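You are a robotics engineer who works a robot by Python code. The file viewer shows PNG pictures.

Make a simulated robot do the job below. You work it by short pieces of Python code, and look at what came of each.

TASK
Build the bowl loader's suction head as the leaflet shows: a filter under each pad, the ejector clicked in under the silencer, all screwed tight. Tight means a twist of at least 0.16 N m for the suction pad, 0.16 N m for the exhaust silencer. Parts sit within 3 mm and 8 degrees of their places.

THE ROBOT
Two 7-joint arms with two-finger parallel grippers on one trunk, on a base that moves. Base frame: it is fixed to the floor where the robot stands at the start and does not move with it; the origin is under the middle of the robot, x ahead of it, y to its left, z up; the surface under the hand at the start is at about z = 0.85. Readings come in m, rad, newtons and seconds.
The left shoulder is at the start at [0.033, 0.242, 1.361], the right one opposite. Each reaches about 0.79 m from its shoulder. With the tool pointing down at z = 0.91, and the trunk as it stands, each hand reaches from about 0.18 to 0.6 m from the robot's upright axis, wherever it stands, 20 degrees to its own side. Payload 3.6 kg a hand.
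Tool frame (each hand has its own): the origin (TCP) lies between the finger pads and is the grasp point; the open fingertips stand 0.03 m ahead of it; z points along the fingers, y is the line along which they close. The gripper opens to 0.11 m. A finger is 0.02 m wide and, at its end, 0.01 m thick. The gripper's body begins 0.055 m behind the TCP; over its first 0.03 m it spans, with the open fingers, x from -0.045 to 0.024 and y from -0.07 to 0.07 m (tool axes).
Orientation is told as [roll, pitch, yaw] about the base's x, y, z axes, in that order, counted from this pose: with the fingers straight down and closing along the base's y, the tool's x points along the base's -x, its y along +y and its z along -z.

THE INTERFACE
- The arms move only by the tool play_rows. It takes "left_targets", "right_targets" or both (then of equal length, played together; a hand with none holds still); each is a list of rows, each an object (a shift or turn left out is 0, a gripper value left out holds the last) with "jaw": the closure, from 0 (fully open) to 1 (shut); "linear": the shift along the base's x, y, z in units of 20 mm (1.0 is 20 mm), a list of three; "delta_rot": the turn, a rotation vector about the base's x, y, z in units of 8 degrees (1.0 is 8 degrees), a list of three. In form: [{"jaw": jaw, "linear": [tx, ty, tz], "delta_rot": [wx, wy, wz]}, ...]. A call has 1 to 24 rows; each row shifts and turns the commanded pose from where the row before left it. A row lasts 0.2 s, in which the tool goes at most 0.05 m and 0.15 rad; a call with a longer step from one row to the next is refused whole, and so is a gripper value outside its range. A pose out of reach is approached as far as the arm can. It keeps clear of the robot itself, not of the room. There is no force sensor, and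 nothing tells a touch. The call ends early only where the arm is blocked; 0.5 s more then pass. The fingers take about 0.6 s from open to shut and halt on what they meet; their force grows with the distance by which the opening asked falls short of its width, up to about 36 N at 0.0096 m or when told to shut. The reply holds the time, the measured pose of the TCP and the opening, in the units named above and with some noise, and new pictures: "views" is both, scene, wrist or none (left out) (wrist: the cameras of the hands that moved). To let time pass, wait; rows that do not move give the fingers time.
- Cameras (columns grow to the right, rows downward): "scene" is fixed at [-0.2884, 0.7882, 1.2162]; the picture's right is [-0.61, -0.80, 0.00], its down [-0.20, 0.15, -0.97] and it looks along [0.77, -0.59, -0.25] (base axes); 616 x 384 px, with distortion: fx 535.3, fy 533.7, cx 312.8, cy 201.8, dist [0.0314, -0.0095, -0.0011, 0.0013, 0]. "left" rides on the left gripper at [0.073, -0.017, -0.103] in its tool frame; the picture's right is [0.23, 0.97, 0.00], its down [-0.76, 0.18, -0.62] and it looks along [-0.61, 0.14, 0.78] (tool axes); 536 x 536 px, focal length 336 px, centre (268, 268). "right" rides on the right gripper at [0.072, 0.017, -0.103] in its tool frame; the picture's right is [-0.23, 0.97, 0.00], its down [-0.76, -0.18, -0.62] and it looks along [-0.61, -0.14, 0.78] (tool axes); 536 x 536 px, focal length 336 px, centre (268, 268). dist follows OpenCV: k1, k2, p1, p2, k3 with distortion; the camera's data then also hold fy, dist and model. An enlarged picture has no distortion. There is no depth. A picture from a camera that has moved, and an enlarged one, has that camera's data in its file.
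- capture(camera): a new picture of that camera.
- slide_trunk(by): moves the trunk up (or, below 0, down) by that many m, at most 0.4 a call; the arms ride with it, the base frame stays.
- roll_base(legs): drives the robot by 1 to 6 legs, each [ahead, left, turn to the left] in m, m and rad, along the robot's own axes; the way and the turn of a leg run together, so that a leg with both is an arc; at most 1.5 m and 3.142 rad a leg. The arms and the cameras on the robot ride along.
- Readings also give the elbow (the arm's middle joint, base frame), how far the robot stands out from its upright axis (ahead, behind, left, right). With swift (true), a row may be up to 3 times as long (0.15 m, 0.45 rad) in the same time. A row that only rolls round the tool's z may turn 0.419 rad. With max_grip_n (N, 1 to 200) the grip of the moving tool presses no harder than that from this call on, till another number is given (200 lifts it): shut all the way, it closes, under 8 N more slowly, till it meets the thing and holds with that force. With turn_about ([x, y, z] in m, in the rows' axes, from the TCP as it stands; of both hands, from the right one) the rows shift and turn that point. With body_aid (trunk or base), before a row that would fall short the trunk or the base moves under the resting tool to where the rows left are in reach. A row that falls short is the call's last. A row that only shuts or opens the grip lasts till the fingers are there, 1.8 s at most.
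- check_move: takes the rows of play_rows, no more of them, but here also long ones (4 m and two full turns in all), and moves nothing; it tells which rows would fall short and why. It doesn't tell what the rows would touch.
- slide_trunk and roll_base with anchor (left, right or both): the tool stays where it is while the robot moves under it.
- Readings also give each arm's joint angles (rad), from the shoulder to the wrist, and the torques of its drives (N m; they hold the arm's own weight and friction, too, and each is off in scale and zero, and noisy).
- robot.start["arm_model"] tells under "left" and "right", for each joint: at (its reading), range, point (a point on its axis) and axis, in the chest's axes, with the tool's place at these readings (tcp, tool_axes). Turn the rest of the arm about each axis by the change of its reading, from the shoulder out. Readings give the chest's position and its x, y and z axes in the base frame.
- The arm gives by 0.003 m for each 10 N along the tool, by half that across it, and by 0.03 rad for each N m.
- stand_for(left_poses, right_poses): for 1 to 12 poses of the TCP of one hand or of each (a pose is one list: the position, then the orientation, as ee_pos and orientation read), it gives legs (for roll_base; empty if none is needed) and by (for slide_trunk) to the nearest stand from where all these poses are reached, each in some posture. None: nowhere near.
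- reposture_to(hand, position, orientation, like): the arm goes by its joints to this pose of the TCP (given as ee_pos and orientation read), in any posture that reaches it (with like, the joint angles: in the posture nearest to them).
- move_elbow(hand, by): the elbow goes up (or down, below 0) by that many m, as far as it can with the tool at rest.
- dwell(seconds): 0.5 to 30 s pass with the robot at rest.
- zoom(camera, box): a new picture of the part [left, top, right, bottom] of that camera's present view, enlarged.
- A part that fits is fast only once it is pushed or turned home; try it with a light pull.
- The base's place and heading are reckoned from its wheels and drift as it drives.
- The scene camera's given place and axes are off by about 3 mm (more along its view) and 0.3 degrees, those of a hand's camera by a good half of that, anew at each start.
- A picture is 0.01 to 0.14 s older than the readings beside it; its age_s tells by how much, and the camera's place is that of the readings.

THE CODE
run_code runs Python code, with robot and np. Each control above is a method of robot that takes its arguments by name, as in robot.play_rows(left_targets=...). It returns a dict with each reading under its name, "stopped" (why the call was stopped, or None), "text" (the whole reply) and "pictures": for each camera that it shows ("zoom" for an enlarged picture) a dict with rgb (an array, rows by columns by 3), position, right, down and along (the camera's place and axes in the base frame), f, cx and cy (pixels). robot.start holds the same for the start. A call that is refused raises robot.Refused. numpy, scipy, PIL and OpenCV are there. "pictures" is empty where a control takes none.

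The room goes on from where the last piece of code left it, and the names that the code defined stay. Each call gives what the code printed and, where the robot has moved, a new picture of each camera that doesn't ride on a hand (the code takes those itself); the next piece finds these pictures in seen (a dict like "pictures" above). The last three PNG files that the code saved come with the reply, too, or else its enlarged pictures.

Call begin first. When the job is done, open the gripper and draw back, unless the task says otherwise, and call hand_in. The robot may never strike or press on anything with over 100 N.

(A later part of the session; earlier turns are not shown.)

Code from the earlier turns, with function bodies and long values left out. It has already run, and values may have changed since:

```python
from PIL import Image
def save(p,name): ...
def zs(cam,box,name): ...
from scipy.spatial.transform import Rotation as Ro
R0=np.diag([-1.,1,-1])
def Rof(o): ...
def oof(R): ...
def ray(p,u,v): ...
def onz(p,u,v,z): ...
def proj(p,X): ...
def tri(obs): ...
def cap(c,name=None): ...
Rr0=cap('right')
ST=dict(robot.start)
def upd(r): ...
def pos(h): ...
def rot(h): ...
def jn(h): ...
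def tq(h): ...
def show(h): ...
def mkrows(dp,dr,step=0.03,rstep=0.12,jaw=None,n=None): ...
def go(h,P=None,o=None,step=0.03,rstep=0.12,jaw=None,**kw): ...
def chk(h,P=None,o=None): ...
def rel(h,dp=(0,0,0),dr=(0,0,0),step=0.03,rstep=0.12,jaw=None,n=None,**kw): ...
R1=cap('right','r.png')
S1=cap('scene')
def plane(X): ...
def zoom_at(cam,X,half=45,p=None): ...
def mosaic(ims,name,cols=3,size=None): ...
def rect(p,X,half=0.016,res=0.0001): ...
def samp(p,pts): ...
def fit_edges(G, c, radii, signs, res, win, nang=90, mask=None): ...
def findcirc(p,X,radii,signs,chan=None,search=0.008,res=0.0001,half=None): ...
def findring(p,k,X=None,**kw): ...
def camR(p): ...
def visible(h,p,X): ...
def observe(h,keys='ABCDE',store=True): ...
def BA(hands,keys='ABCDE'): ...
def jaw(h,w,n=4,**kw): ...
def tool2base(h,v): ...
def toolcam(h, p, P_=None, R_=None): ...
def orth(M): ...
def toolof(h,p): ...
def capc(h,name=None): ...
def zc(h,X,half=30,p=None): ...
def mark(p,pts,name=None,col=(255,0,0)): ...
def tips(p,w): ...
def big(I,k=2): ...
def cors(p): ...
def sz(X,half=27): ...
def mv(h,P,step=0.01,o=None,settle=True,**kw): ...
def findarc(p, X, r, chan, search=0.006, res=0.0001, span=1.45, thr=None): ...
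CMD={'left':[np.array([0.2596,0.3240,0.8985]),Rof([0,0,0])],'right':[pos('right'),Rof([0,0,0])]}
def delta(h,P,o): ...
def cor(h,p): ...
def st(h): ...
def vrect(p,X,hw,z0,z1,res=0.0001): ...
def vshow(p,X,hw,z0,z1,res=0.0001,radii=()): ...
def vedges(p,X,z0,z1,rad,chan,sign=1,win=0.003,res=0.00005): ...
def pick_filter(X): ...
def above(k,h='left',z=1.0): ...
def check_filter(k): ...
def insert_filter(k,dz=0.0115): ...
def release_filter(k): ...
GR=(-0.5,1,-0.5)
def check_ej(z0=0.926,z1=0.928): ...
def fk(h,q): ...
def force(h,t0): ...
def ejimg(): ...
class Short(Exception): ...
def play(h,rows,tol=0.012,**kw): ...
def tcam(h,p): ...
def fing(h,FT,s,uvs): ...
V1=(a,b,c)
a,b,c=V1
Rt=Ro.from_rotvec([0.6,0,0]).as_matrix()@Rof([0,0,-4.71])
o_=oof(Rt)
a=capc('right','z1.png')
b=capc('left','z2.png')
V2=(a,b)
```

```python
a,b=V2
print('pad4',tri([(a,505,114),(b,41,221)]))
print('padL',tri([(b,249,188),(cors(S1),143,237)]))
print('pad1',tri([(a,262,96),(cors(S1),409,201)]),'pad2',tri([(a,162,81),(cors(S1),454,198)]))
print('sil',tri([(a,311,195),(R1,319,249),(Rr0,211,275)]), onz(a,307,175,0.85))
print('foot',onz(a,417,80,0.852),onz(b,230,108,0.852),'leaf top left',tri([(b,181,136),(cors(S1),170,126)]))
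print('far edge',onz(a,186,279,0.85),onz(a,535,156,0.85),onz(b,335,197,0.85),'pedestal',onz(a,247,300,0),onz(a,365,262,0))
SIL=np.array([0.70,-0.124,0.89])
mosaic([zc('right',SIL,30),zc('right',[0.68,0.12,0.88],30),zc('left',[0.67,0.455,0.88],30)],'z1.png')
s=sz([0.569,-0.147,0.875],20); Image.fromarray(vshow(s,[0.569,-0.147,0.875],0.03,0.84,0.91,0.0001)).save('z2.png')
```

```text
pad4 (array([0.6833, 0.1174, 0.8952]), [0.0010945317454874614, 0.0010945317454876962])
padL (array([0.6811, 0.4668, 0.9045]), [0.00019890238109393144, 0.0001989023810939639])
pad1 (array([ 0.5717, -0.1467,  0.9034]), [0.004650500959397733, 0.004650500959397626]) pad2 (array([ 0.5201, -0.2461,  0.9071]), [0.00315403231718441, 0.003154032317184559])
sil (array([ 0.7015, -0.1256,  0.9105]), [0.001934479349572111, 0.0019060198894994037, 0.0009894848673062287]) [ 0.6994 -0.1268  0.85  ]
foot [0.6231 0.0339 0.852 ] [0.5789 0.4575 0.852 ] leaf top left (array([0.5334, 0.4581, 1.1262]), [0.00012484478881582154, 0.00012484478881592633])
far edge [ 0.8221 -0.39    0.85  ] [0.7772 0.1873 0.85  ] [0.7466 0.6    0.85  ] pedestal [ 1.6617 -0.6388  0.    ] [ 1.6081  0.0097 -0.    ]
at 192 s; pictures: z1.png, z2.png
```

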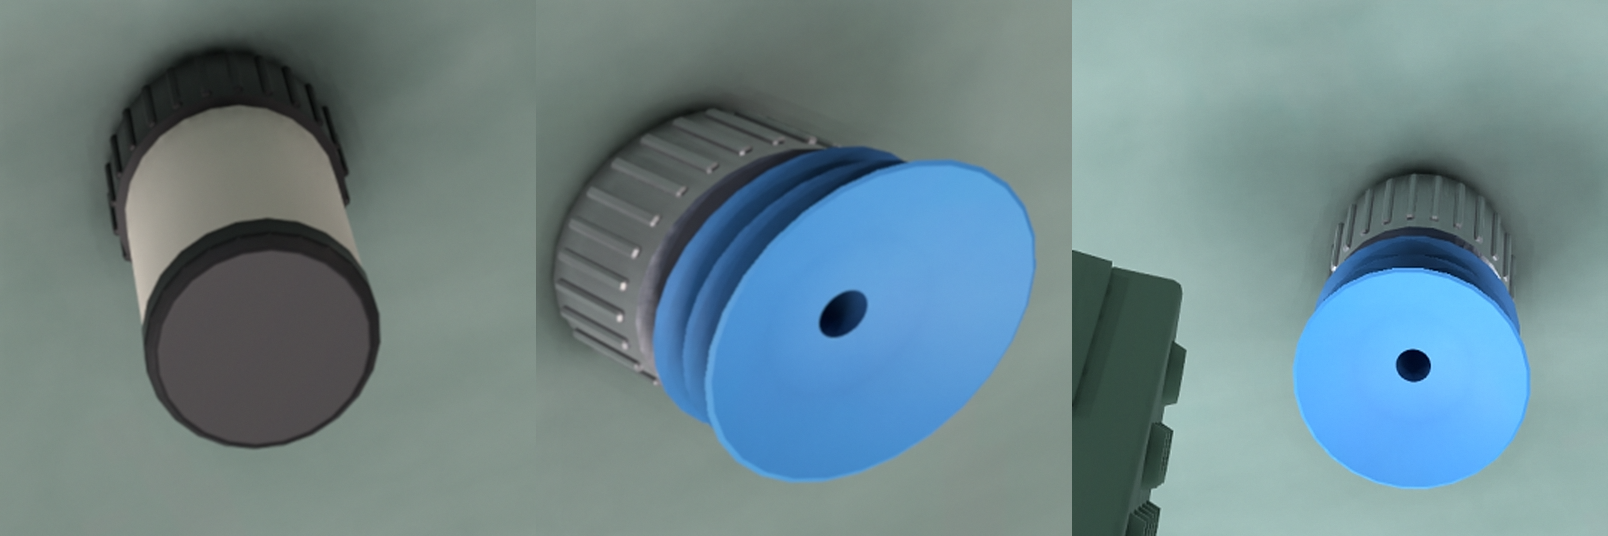

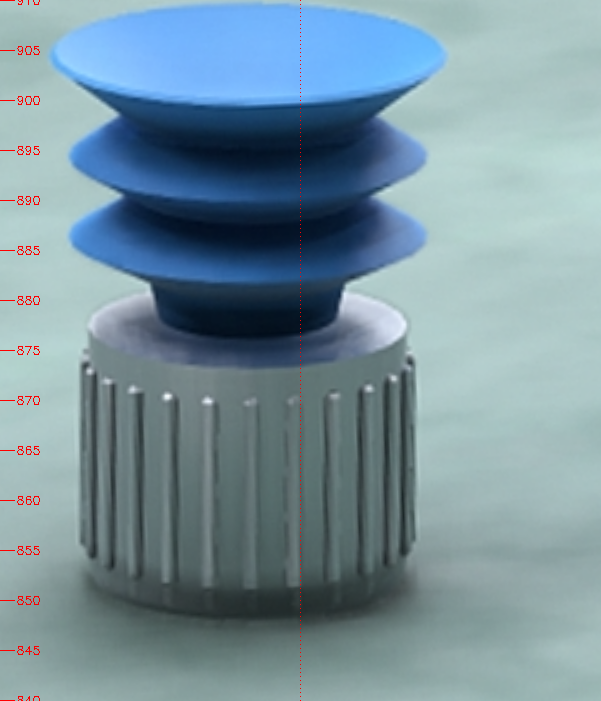

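```python
go('left',[0.30,0.50,1.27],[0,0,-0.4]); show('left')
go('left',[0.22,0.58,1.22],[0,0,-2.2]); go('left',[0.18,0.62,1.22],[0,0,-3.3]); a=capc('left'); show('left')
def tilt(yaw,t): return oof(Ro.from_euler('z',yaw).as_matrix()@Ro.from_euler('y',-t).as_matrix()@R0)
chk('left',[0.10,0.66,1.22],tilt(-3.3,0.5))
save(a,'z1.png')
```

```text
left t 194.8 pos [0.299  0.497  1.2668] ori [ 0.004  0.005 -0.395] open 0.0404 q [ 1.433  1.676 -1.079  1.97   2.595 -2.365  0.808] tq [ 5.81  2.52  7.33 -0.35  0.04 -0.12  0.04]
left t 201.0 pos [0.1786 0.6184 1.2209] ori [0.009 0.005 2.983] open 0.0404 q [ 1.96   2.065 -1.587  1.854  2.438 -2.44  -2.583] tq [ 0.96 -4.95  7.19  0.59  0.05 -0.1  -0.03]
every row is in reach
at 201 s; pictures: scene, z1.png
```

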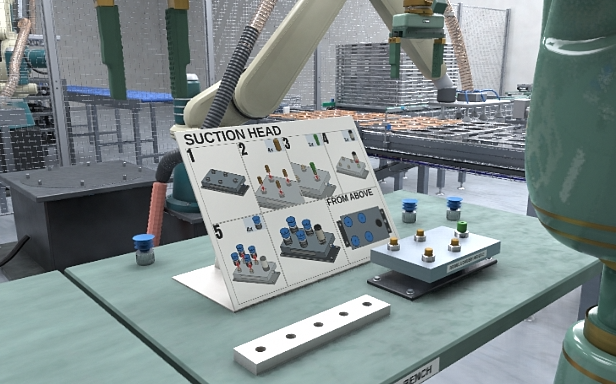

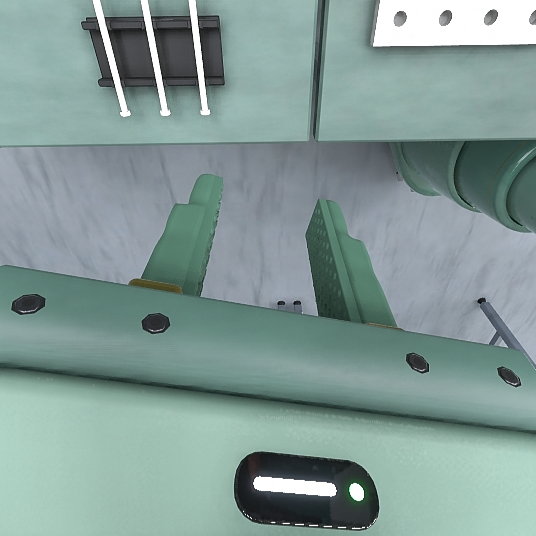

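```python
print(onz(a,290,303,0),onz(a,482,300,0),onz(a,315,140,.85))
go('left',[0.16,0.62,1.22],tilt(-3.3,0.65)); b=capc('left','z1.png')
go('left',[0.18,0.62,1.22],[0,0,-3.3]); go('left',[0.22,0.58,1.22],[0,0,-2.2]); go('left',[0.30,0.45,1.24],[0,0,-0.4]); st('left'); show('left'); print(ST['left_elbow'],ST['stands out'])
```

```text
[-1.0355  0.4144  0.    ] [-0.9372 -0.6244  0.    ] [0.106  0.5498 0.85  ]
left t 210.3 cmd [0.3  0.45 1.24] [ 0.   0.  -0.4] err mm [-1.3 -2.5 -1.3] mrad [ 5. -0.  4.] open 0.0404 tq [ 6.03  8.96  7.01 -1.2  -0.03 -0.02 -0.05]
left t 210.3 pos [0.2987 0.4475 1.2387] ori [ 0.005  0.002 -0.396] open 0.0404 q [ 0.668  1.745 -0.494  2.131  2.414 -1.981  0.728] tq [ 6.03  8.96  7.01 -1.2  -0.03 -0.02 -0.05]
[0.0272, 0.5499, 1.4123] [0.613, 0.284, 0.62, 0.387]
at 210 s; pictures: scene, z1.png
```

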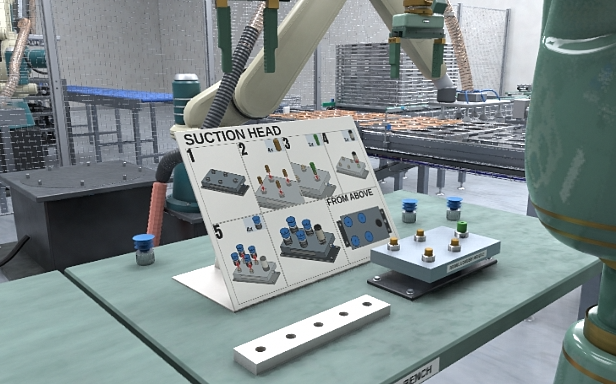

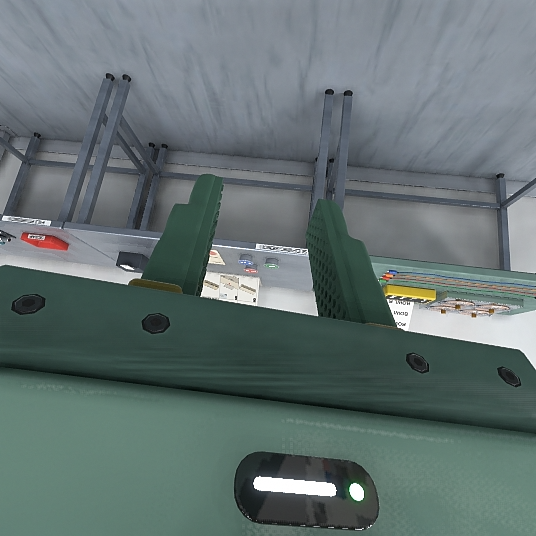

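```python
def sync(*hs):
    for h in hs or ('left','right'): CMD[h]=[pos(h),rot(h)]
go('right',[0.52,-0.18,1.15],[0,0,-0.1])
r=upd(robot.roll_base(legs=[[0,0,0.9]],anchor='right')); print(r['text']); sync()
chk('right',[0.70,-0.126,1.02],[0,0,0]); chk('right',[0.70,-0.126,0.885],[0,0,0])
```

```text
t: 219.3
left_ee_pos: [-0.1653, 0.5123, 1.2397]
left_orientation: [0.006, 0.002, 0.503]
left_opening: 0.0404
left_joint angles: [0.668, 1.744, -0.497, 2.131, 2.41, -1.979, 0.724]
left_joint torques: [6.12, 9.34, 6.87, -1.03, -0.03, -0.12, 0.01]
left_elbow: [-0.4148, 0.3652, 1.4091]
right_ee_pos: [0.5213, -0.1763, 1.1503]
right_orientation: [0.003, 0.005, -0.096]
right_opening: 0.1099
right_joint angles: [1.869, 2.138, -1.801, 2.232, -2.356, 2.028, -2.71]
right_joint torques: [-0.14, -2.46, 6.17, 0.97, -0.03, -0.23, -0.04]
right_elbow: [0.343, -0.4012, 1.3186]
trunk travel left (down, up): [-0.478, 0.285]
robot x, y, heading: [-0.0028, 0.0007, 0.896]
stands out: [0.356, 0.313, 0.62, 0.592]
chest position: [0.008, 0.0096, 1.3641]
chest axes: [[0.6199, 0.7838, -0.0355], [-0.7843, 0.6203, 0.0001], [0.0221, 0.0278, 0.9994]]
every row is in reach
every row is in reach
at 219 s; pictures: scene
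```

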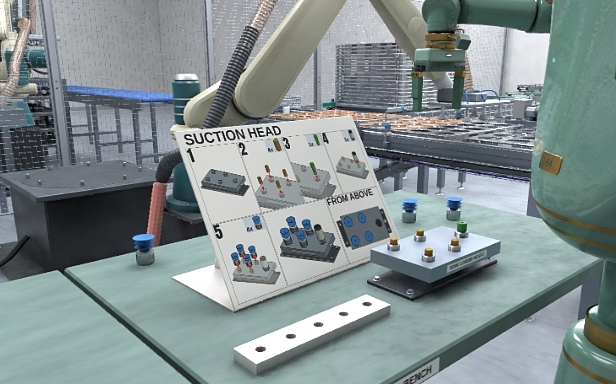

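```python
go('right',[0.68,-0.126,1.04],[0,0,0],jaw=1-0.06/0.11); st('right'); show('right'); print(ST['right_elbow'])
SIL=np.array([0.701,-0.126,0.911])
z1_=zc('right',SIL-[0,0,0.02],45)
go('right',[0.70,-0.126,0.97],step=0.015); st('right')
z2_=zc('right',SIL-[0,0,0.02],70)
DK=(-1/3,-1/3,-1/3)
for z in (z1_,z2_):
    f=findarc(z,SIL,0.0145,(0.5,-1,0.5),search=0.012); print(f['C'],f['r'],f['q'])
mosaic([z1_,z2_,f['vis']],'z1.png')
```

```text
right t 221.3 cmd [ 0.68  -0.126  1.04 ] [-0.  0. -0.] err mm [-1.  -0.8 -0.4] mrad [-2.  2. -2.] open 0.06 tq [ 7.2  -2.29  6.07 -0.76 -0.03 -0.09 -0.04]
right t 221.3 pos [ 0.679  -0.1268  1.0396] ori [-0.002  0.002 -0.002] open 0.06 q [ 1.775  1.546 -2.185  1.452 -1.887  1.335 -2.721] tq [ 7.2  -2.29  6.07 -0.76 -0.03 -0.09 -0.04]
[0.476, -0.294, 1.3513]
right t 222.7 cmd [ 0.7   -0.126  0.97 ] [-0.  0. -0.] err mm [-2.3 -0.3 -0.3] mrad [-2.  2. -2.] open 0.06 tq [ 9.32  2.28  4.63 -1.37 -0.1  -0.22  0.  ]
[ 0.7049 -0.134   0.911 ] 0.0165262575099512 0.5166666666666667
[ 0.7067 -0.1328  0.911 ] 0.01463583226366151 0.35
at 223 s; pictures: scene, z1.png
```

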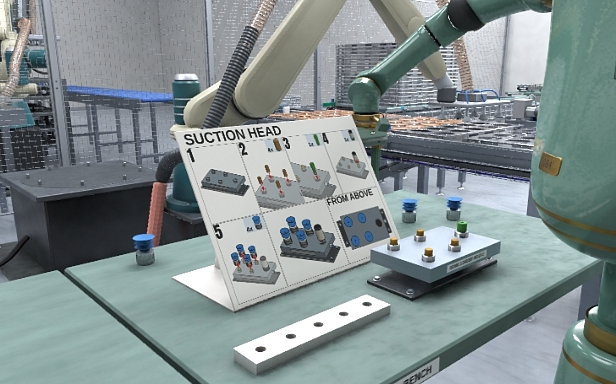

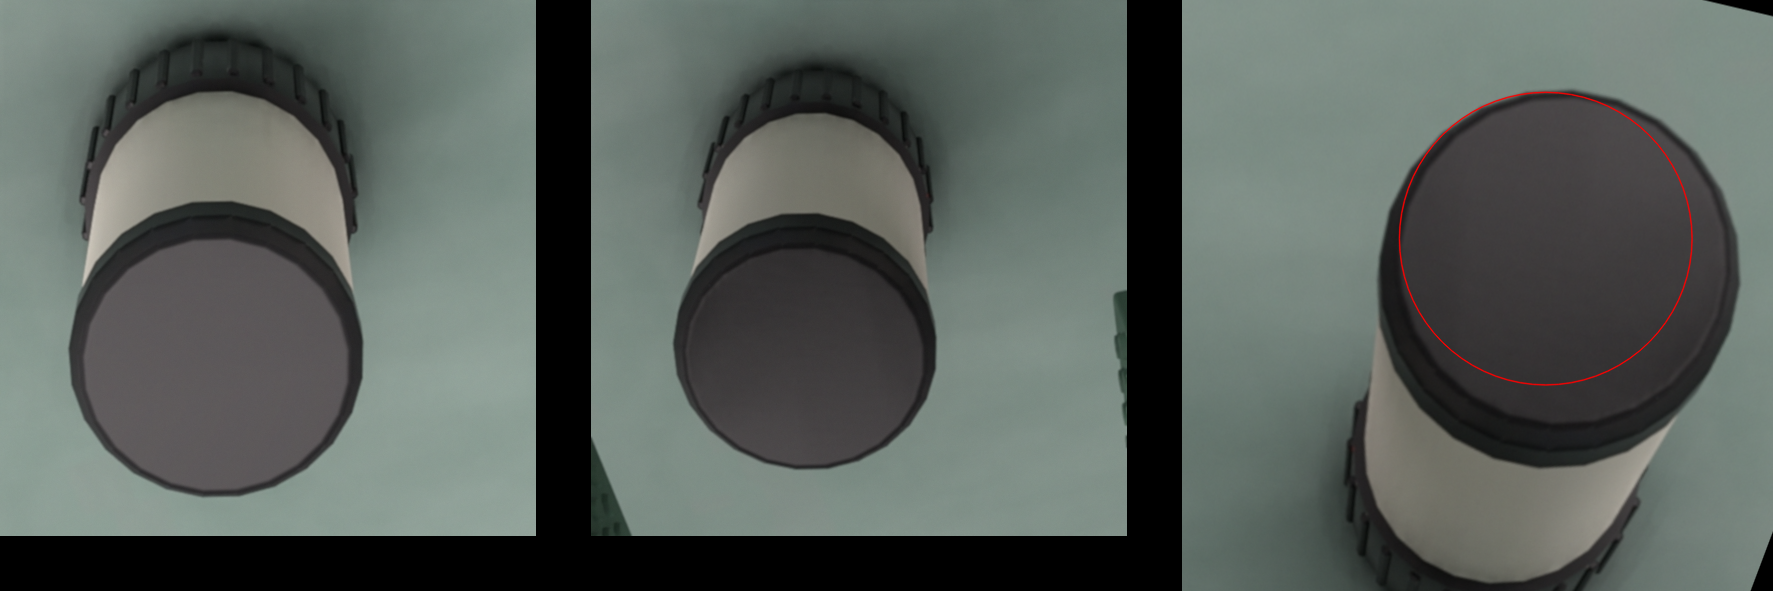

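```python
SIL=np.array([0.703,-0.134,0.915])
fs=[findarc(z,SIL,0.0172,DK,search=0.008) for z in (z1_,z2_)]
for f in fs: print(f['C'],f['r'],f['q'])
h1,h2=[z['position'][2] for z in (z1_,z2_)]; k1=fs[0]['r']/(h1-0.915); k2=fs[1]['r']/(h2-0.915)
zt=(k2*h2-k1*h1)/(k2-k1); print('z by size',zt,'r',k1*(h1-zt))
print(tri([(z,*proj(z,f['C'])) for z,f in zip((z1_,z2_),fs)]))
for z,uv in ((z1_,(218,38)),(z2_,(818-591,68))): print('nut bottom near',onz(z,*uv,0.85))
for z,uv in ((z1_,(217,78)),(z2_,(815-591,101))): print('nut top near',[onz(z,*uv,zz) for zz in (0.865,0.87,0.875)])
mosaic([f['vis'] for f in fs],'z1.png')
```

```text
[ 0.7019 -0.133   0.915 ] 0.01752271995107594 1.0
[ 0.7016 -0.1336  0.915 ] 0.01750287916679791 0.9833333333333333
z by size 0.9144138787660746 r 0.01756772625361518
(array([ 0.7002, -0.1328,  0.9186]), [0.00032988428695232303, 0.0003298842869525203])
nut bottom near [ 0.683  -0.1285  0.85  ]
nut bottom near [ 0.6829 -0.1287  0.85  ]
nut top near [array([ 0.684 , -0.1288,  0.865 ]), array([ 0.6826, -0.1285,  0.87  ]), array([ 0.6813, -0.1281,  0.875 ])]
nut top near [array([ 0.6838, -0.129 ,  0.865 ]), array([ 0.6824, -0.1285,  0.87  ]), array([ 0.6811, -0.128 ,  0.875 ])]
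at 223 s; pictures: z1.png
```

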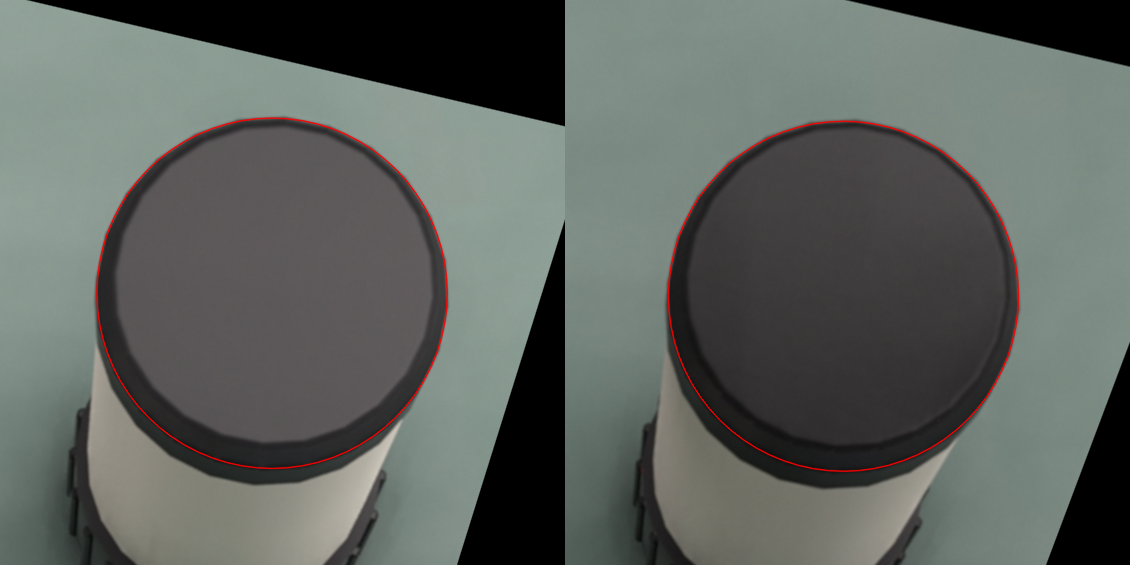

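```python
go('right',[0.7017,-0.1335,0.95],step=0.01); go('right',[0.7017,-0.1335,0.905],step=0.008); st('right')
p=capc('right','z1.png'); SIL=np.array([0.7017,-0.1335,0.915])
z=zc('right',SIL-[0,0,0.03],110)
mark(z,[SIL+0.0175*np.array([np.cos(t),np.sin(t),0]) for t in np.linspace(0,6.28,12)]+[np.array([0.7017,-0.1335,0.85])+0.019*np.array([np.cos(t),np.sin(t),0]) for t in np.linspace(1.5,4.4,7)],'z2.png'); show('right')
```

```text
right t 225.2 cmd [ 0.7017 -0.1335  0.905 ] [-0.  0. -0.] err mm [-1.   0.4 -2.2] mrad [-3.  2. -2.] open 0.06 tq [10.81  6.05  3.15 -2.28 -0.15 -0.18  0.02]
right t 225.2 pos [ 0.7007 -0.1331  0.9028] ori [-0.003  0.002 -0.002] open 0.06 q [ 1.218  1.196 -2.149  0.958 -1.264  0.871 -2.897] tq [10.81  6.05  3.15 -2.28 -0.15 -0.18  0.02]
at 225 s; pictures: scene, z1.png, z2.png
```

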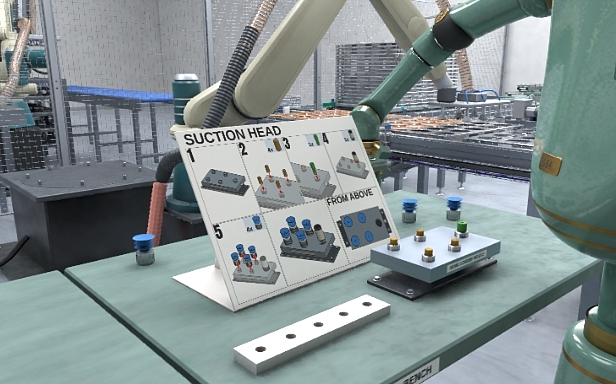

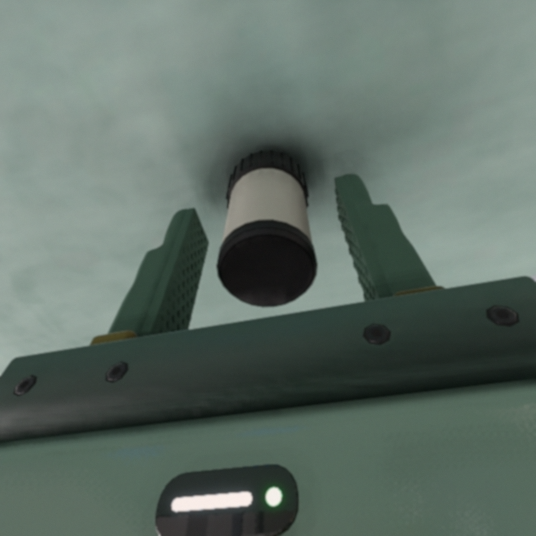

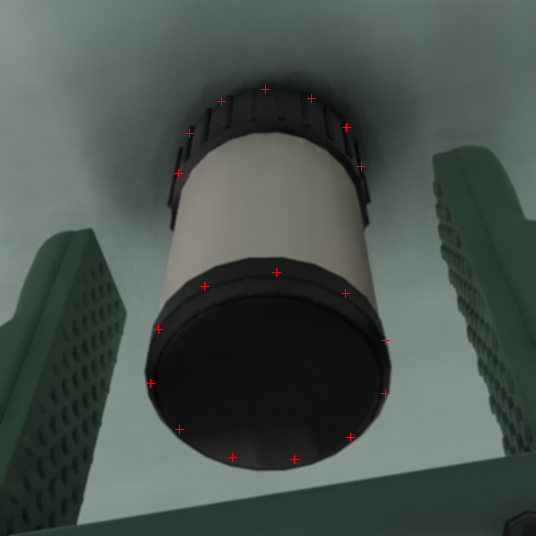

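```python
def bysize(p,f,r):
    # slide the fitted circle along its ray until its radius is r
    o=np.array(p['position']); return o+(f['C']-o)*r/f['r']
f=findarc(z,SIL,0.0178,DK,search=0.005); print(f['C'],f['r'],f['q'])
k3=f['r']/(z['position'][2]-0.915); h3=z['position'][2]
for r_ in (0.0173,0.0175): print(r_,bysize(z,f,r_),bysize(z2_,fs[1],r_),bysize(z1_,fs[0],r_))
go('right',[0.7017,-0.1335,0.8885],[0,0,-0.15],step=0.005); st('right')
z=zc('right',SIL-[0,0,0.03],125); f=findarc(z,SIL,0.0178,DK,search=0.005,span=1.5); print(f['C'],f['r'],f['q'],bysize(z,f,0.0174))
mark(z,[np.array([0.7017,-0.1335,0.852])+0.019*np.array([np.cos(t),np.sin(t),0]) for t in np.linspace(1.5,4.4,7)],'z2.png'); save({'rgb':f['vis']},'z1.png')
```

```text
[ 0.7034 -0.1341  0.915 ] 0.017641980484989002 0.7166666666666667
0.0173 [ 0.702  -0.1337  0.9168] [ 0.7008 -0.1333  0.9168] [ 0.7007 -0.1326  0.9179]
0.0175 [ 0.7028 -0.1339  0.9158] [ 0.7016 -0.1336  0.915 ] [ 0.7018 -0.1329  0.9153]
right t 226.5 cmd [ 0.7017 -0.1335  0.8885] [ 0.    0.   -0.15] err mm [-1.4  0.3 -1. ] mrad [-2.  5. -2.] open 0.06 tq [11.09  7.58  2.65 -2.11 -0.1  -0.27 -0.02]
[ 0.7012 -0.1343  0.915 ] 0.018008645856186466 0.36666666666666664 [ 0.6989 -0.1333  0.9176]
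at 226 s; pictures: scene, z2.png, z1.png
```

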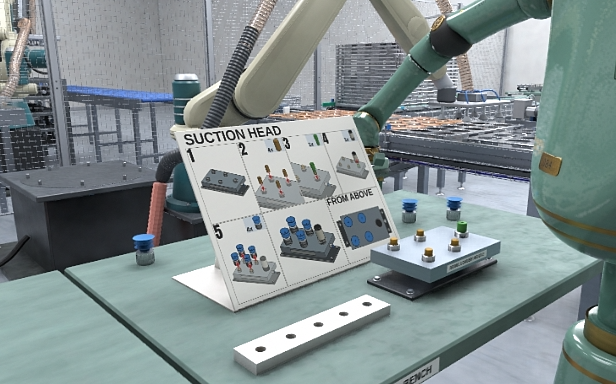

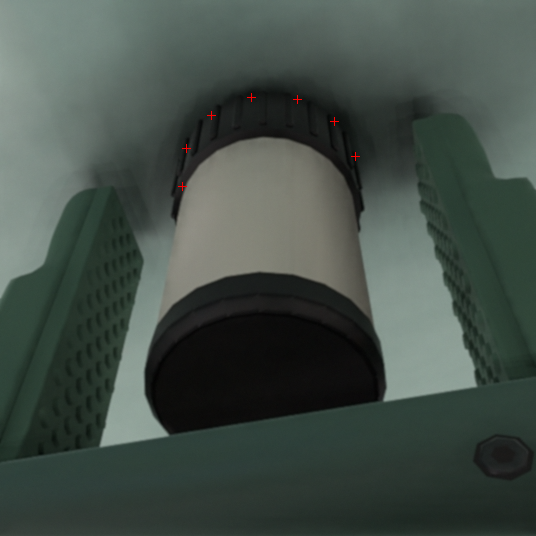

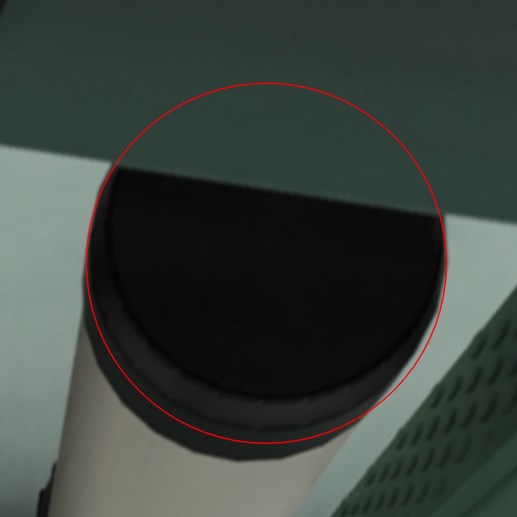

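```python
play('right',[{'jaw':1.0}],max_grip_n=25); st('right')
rel('right',[0,0,0.02],step=0.005); rel('right',[0,0,0.12],step=0.02); st('right')
z=zc('right',CMD['right'][0]-[0,0,0.005],125); save(z,'z1.png')
go('right',[0.52,-0.18,1.08],[0,0,-0.15]); st('right'); show('right')
s=sz(CMD['right'][0]-[0,0,0.005],28); Image.fromarray(big(s['rgb'])).save('z2.png')
```

```text
right t 227.4 cmd [ 0.7017 -0.1335  0.8885] [ 0.    0.   -0.15] err mm [-1.5 -0.6 -1.6] mrad [-1.  1. -2.] open 0.0364 tq [11.15  6.45  2.89 -2.81 -0.08 -0.04  0.03]
right t 230.2 cmd [ 0.7017 -0.1335  1.0285] [ 0.    0.   -0.15] err mm [-2.5  0.9  0.2] mrad [-1.  1. -1.] open 0.0365 tq [ 7.92 -0.71  5.57 -0.99  0.05 -0.16 -0.01]
right t 232.1 cmd [ 0.52 -0.18  1.08] [ 0.    0.   -0.15] err mm [-0.4 -1.1 -0.2] mrad [-1.  1. -1.] open 0.0365 tq [ 0.11  1.11  5.94  0.62  0.01 -0.07 -0.08]
right t 232.1 pos [ 0.5196 -0.1811  1.0798] ori [-0.001  0.001 -0.151] open 0.0365 q [ 1.562  2.08  -1.88   2.194 -2.203  1.517 -2.395] tq [ 0.11  1.11  5.94  0.62  0.01 -0.07 -0.08]
at 232 s; pictures: scene, z1.png, z2.png
```

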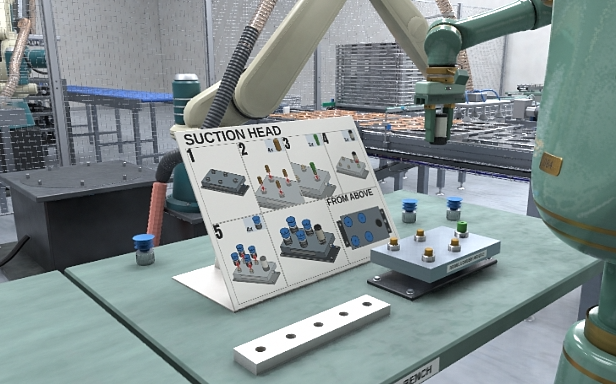

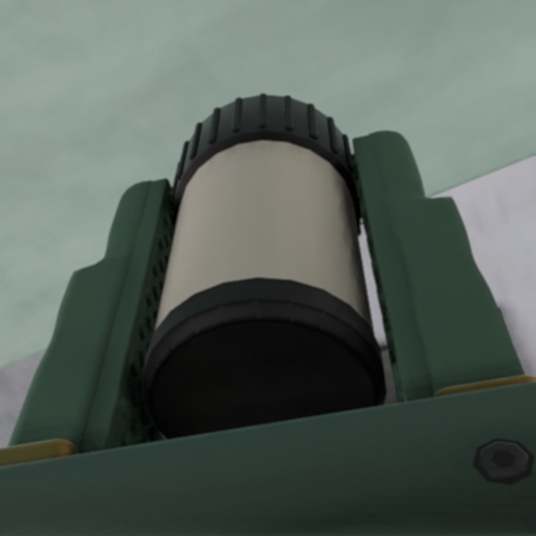

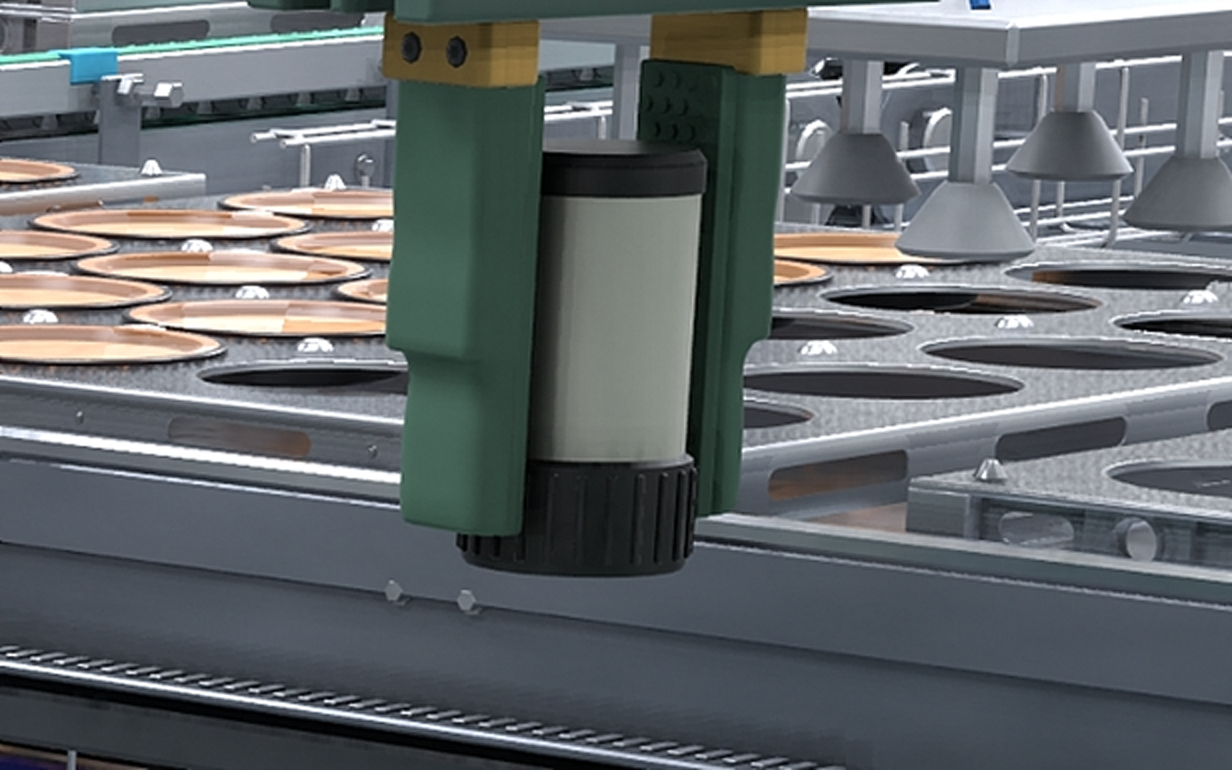

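```python
go('right',[0.48,-0.20,1.12])
r=upd(robot.roll_base(legs=[[0,0,-0.896]],anchor='right')); print(r['text']); sync()
go('right',[0.33,-0.05,1.08],[0,0,0.3]); go('right',[0.318,-0.017,1.06],[0,0,0.87]); st('right'); show('right')
p=capc('right','z1.png')
```

```text
t: 240.4
left_ee_pos: [0.2867, 0.4552, 1.2383]
left_orientation: [0.006, 0.003, -0.37]
left_opening: 0.0404
left_joint angles: [0.675, 1.742, -0.506, 2.131, 2.407, -1.979, 0.726]
left_joint torques: [5.99, 9.4, 6.82, -0.98, -0.02, -0.04, -0.09]
left_elbow: [0.0139, 0.5508, 1.4097]
right_ee_pos: [0.4846, -0.1864, 1.1185]
right_orientation: [-0.002, 0.001, -0.126]
right_opening: 0.0365
right_joint angles: [1.609, 0.684, -1.751, 1.644, -2.086, 1.672, -2.532]
right_joint torques: [17.77, 0.75, 6.69, 0.21, 0.0, -0.12, -0.06]
right_elbow: [0.3026, -0.4096, 1.3604]
trunk travel left (down, up): [-0.479, 0.284]
robot x, y, heading: [-0.0011, 0.0012, 0.034]
stands out: [0.534, 0.288, 0.621, 0.487]
chest position: [0.0132, -0.0007, 1.3653]
chest axes: [[0.9989, 0.029, -0.0355], [-0.029, 0.9996, -0.0002], [0.0355, 0.0013, 0.9994]]
right t 243.9 cmd [ 0.318 -0.017  1.06 ] [0.   0.   0.87] err mm [-1.9 -0.1  1.3] mrad [-3.  4.  4.] open 0.0365 tq [15.22  0.21  6.47  0.18  0.   -0.22 -0.03]
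right t 243.9 pos [ 0.3161 -0.0171  1.0613] ori [0.001 0.005 0.874] open 0.0365 q [ 1.548  0.284 -1.894  2.005 -2.218  1.536 -2.679] tq [15.22  0.21  6.47  0.18  0.   -0.22 -0.03]
at 244 s; pictures: scene, z1.png
```

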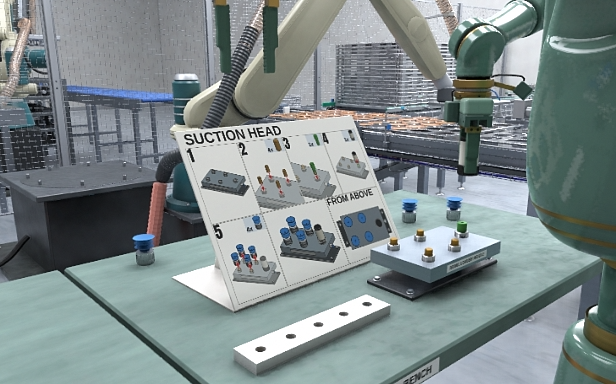

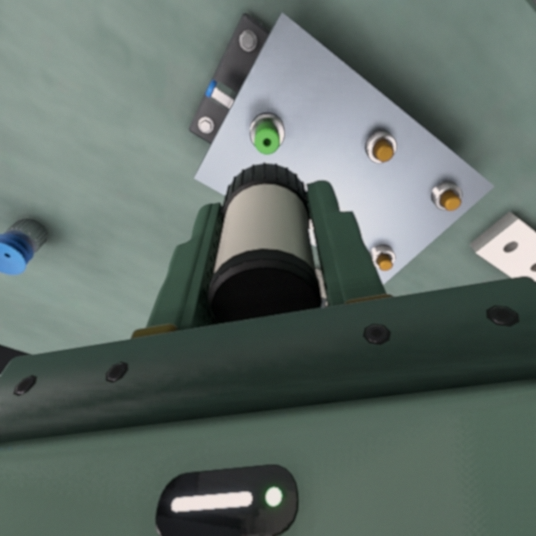

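```python
ET=np.array([0.318,-0.017,0.931])
z=zc('right',ET,30); f=findarc(z,ET,0.00883,GR,search=0.008); print(f['C'],f['r'],f['q'],bysize(z,f,0.00883))
E_=f['C'].copy()
go('right',[E_[0],E_[1],1.02],[0,0,0.6435],step=0.01); st('right')
z=zc('right',E_,40); f2=findarc(z,E_,0.00883,GR,search=0.005); print(f2['C'],f2['r'],f2['q'])
go('right',[E_[0],E_[1],0.985],[0,0,0.6435],step=0.01); st('right')
XE=np.array([0.3204,-0.0154,0.915])
s=sz(XE+[0,0,0.05],36); 
Image.fromarray(vshow(s,XE,0.04,0.9,1.03,0.00013,(0.013,0.019))).save('z1.png')
mosaic([z,f2['vis'],zc('right',E_+[0,0,0.02],80)],'z2.png')
```

```text
[ 0.3191 -0.0166  0.931 ] 0.008826682486934016 1.0 [ 0.3191 -0.0166  0.9309]
right t 245.3 cmd [ 0.3191 -0.0166  1.02  ] [0.     0.     0.6435] err mm [ 0.6 -0.6  1.7] mrad [0. 1. 0.] open 0.0365 tq [14.6   0.06  6.62  1.08 -0.13 -0.21  0.01]
[ 0.3156 -0.0182  0.931 ] 0.009203637946210092 0.35
right t 246.4 cmd [ 0.3191 -0.0166  0.985 ] [0.     0.     0.6435] err mm [-1.1 -1.7  1.8] mrad [ 1. -0.  1.] open 0.0365 tq [14.45  0.18  6.32  1.79 -0.18 -0.19  0.05]
at 246 s; pictures: scene, z1.png, z2.png
```

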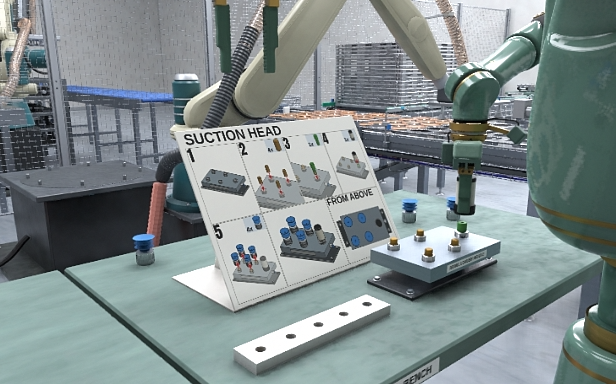

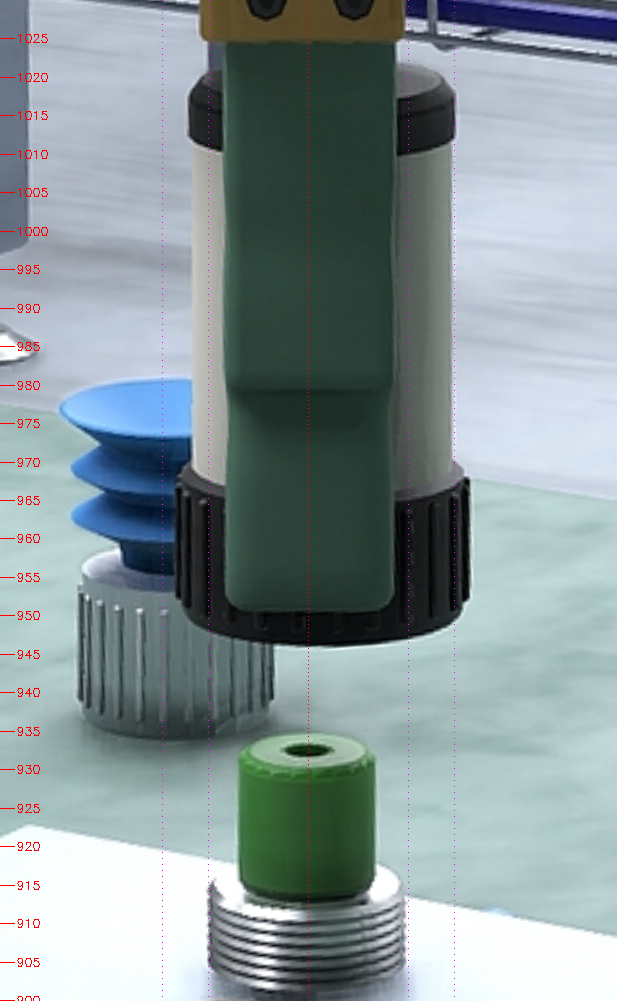

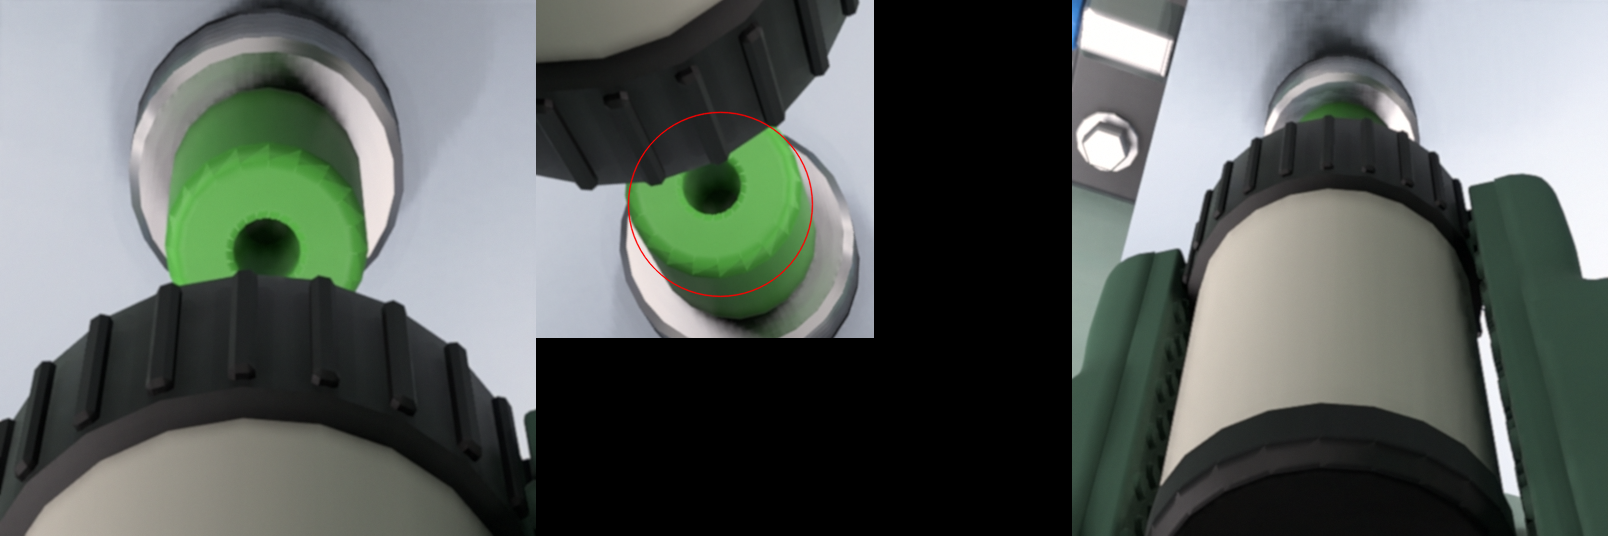

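```python
def xt(h): return CMD[h][1][:,0].copy()
def yt(h): return CMD[h][1][:,1].copy()
rel('right',-0.0019*xt('right'))
def axis_pt(h,ex,ey=0): return CMD[h][0]+ex*xt(h)+ey*yt(h)
def both(h,XS,ex,z0=0.9,z1=0.98,radii=(0.013,0.019),half=70,res=0.0001,name='z1.png',hw=0.028):
    X=axis_pt(h,ex); X[2]=0.93
    s=sz(np.r_[XS[:2],(z0+z1)/2],int((z1-z0)*330)+2); z=zc(h,X,half)
    mosaic([vshow(s,XS,hw,z0,z1,res,radii),vshow(z,X,hw,z0-0.04,z1-0.04,res,radii)],name); return s,z
s,z=both('right',XE,0.00175)
```

```text
at 247 s; pictures: scene, z1.png
```

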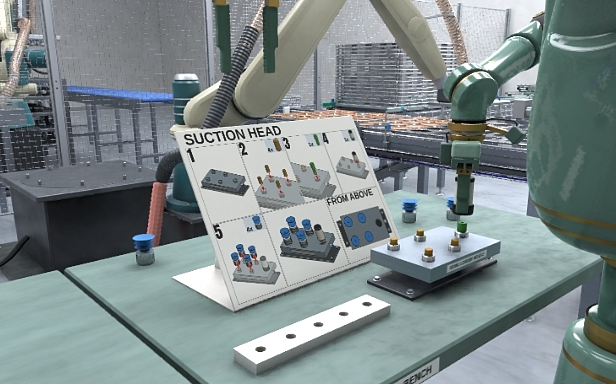

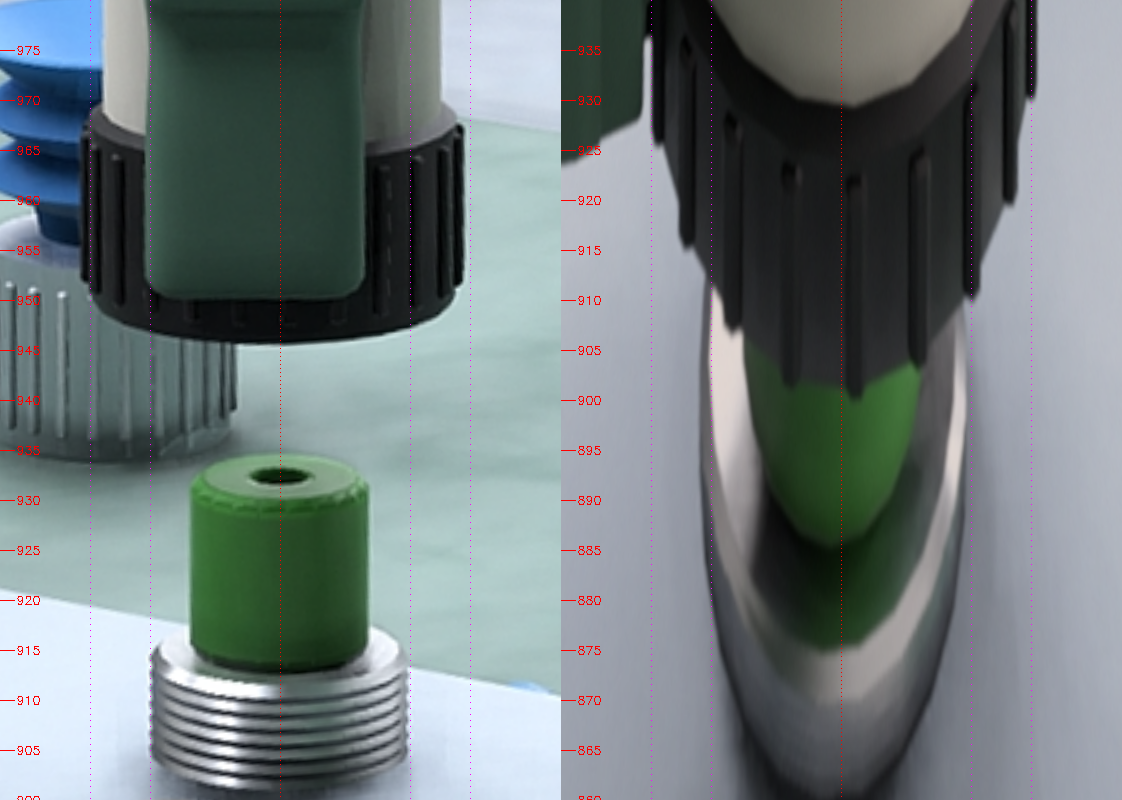

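```python
rel('right',[-0.0011,0.0005,0]); rel('right',[0,0,-0.012],step=0.003); t0=tq('right')
for i in range(3):
    rel('right',[0,0,-0.0063],step=0.002); print(CMD['right'][0][2],np.round(force('right',t0),1))
st('right'); s,z=both('right',XE,0.00175,z1=0.96)
```

```text
0.9667000000000001 [ 0.5 -0.1  0.2]
0.9604000000000001 [ 0.1 -0.4 -0.5]
0.9541000000000002 [-0.2  0.2 -0.5]
right t 252.1 cmd [ 0.3195 -0.015   0.9541] [0.     0.     0.6435] err mm [-0.9 -2.8  0.9] mrad [-0. -1.  0.] open 0.0365 tq [14.17 -0.34  5.98  2.19 -0.13 -0.27  0.08]
at 252 s; pictures: scene, z1.png
```

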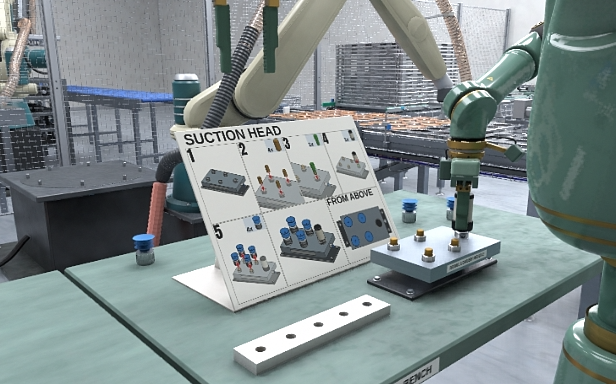

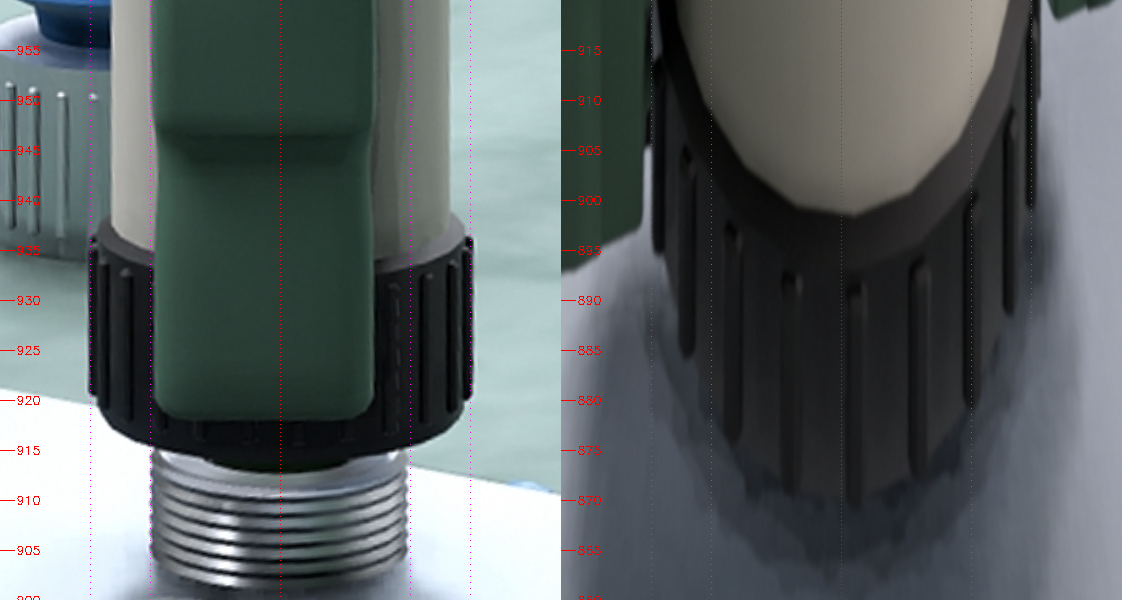

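```python
def touch(h,t0,maxd=0.012,lim=4,step=0.001):
    for i in range(int(round(maxd/step))):
        rel(h,[0,0,-step]); Fz=force(h,t0); print(round(CMD[h][0][2],4),pos(h)[2],np.round(Fz,1))
        if Fz[2]<-lim: return True
    return False
touch('right',t0); s,z=both('right',XE,0.00175,z1=0.96)
```

```text
0.9531 0.9537 [ 0.1 -0.  -1.5]
0.9521 0.9533 [-0.2  0.3 -1.6]
0.9511 0.9512 [-0.3  0.7 -1.7]
0.9501 0.9521 [-0.1  0.2 -0.1]
0.9491 0.949 [ 0.2  0.3 -0.4]
0.9481 0.9485 [-0.1  0.7 -0.4]
0.9471 0.9484 [-0.5  0.2  0.3]
0.9461 0.9466 [-0.   2.1  1.9]
0.9451 0.9466 [-1.4  3.9 -2.5]
0.9441 0.9466 [-0.8  4.3 -5.1]
at 257 s; pictures: scene, z1.png
```

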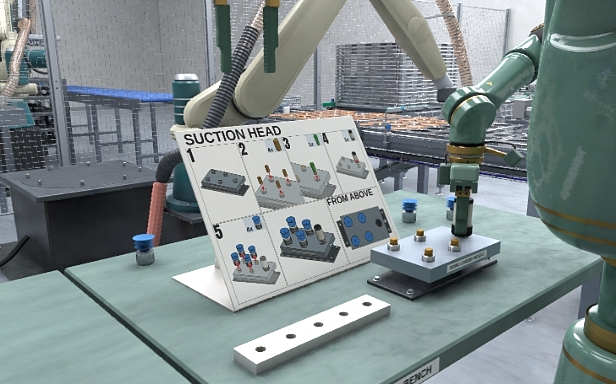

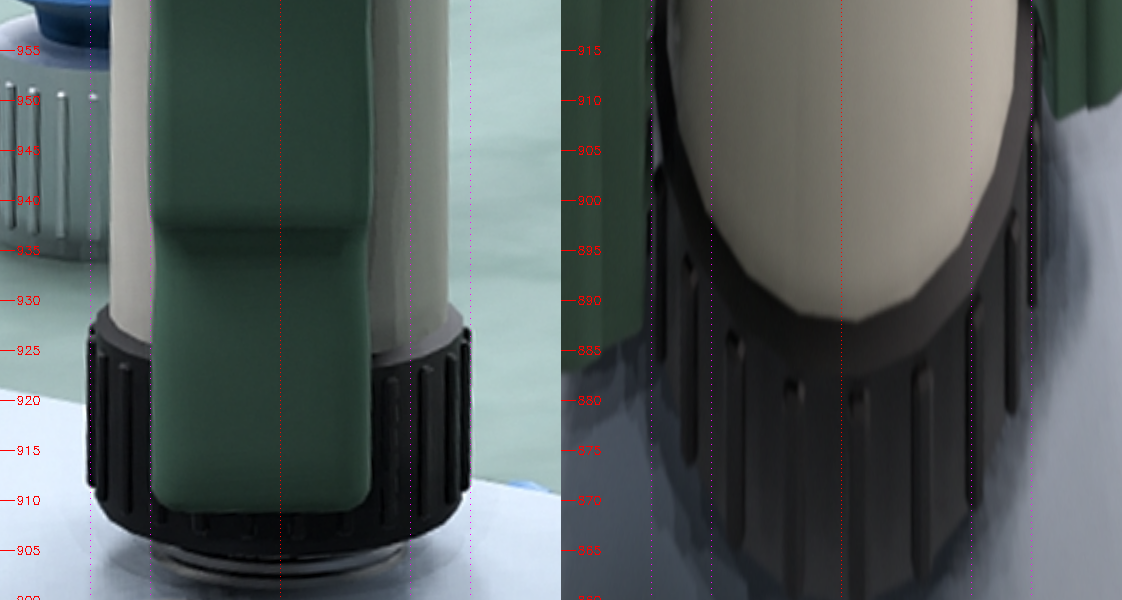

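```python
def turn(h,a,ex=0.0,ey=0.0,dz=0.0,per=0.14,**kw):
    # a>0: clockwise seen from above (tightens a right-hand thread)
    n=max(1,int(np.ceil(abs(a)/per-1e-9))); rows=[]; e=ex*xt(h)+ey*yt(h); e[2]=0
    for i in range(n):
        e2=Ro.from_rotvec([0,0,-a/n]).apply(e); d=e-e2+np.array([0,0,dz/n]); e=e2
        rows.append({'linear':[float(x) for x in d/0.02],'delta_rot':[0,0,float(-a/n/np.radians(8))]})
    return play(h,rows,**kw)
def lag(h): return Ro.from_matrix(rot(h)@CMD[h][1].T).as_rotvec()[2]
def log(h,t0): print('z %.4f meas %.4f j7 %.2f t7 %.2f lag %.3f open %.4f F'%(CMD[h][0][2],pos(h)[2],jn(h)[6],tq(h)[6],lag(h),ST[h+'_opening']),np.round(force(h,t0),1))
rel('right',[0,-0.0005,0]); log('right',t0)
for i in range(7):
    turn('right',0.42,0.00175,dz=-0.0001); log('right',t0)
    if abs(tq('right')[6])>0.25: break
s,z=both('right',XE,0.00175,z1=0.96)
```

```text
z 0.9441 meas 0.9466 j7 -2.47 t7 -0.04 lag 0.001 open 0.0363 F [-0.3  1.1 -3.8]
z 0.9440 meas 0.9469 j7 -2.12 t7 0.02 lag 0.004 open 0.0363 F [-0.8  0.3 -0.2]
z 0.9439 meas 0.9455 j7 -1.76 t7 0.04 lag 0.003 open 0.0363 F [ 0.4  1.3 -3.8]
z 0.9438 meas 0.9458 j7 -1.39 t7 0.03 lag 0.001 open 0.0363 F [ 0.3  2.  -2.9]
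z 0.9437 meas 0.9451 j7 -0.95 t7 0.02 lag 0.002 open 0.0363 F [-0.2  1.9 -4. ]
z 0.9436 meas 0.9461 j7 -0.55 t7 0.04 lag 0.003 open 0.0363 F [ 0.4  1.5 -0.8]
z 0.9435 meas 0.9460 j7 -0.11 t7 0.04 lag -0.000 open 0.0363 F [-0.1  1.5 -0.4]
z 0.9434 meas 0.9460 j7 0.30 t7 0.04 lag -0.001 open 0.0363 F [ 0.3  1.5 -3.5]
at 265 s; pictures: scene, z1.png
```

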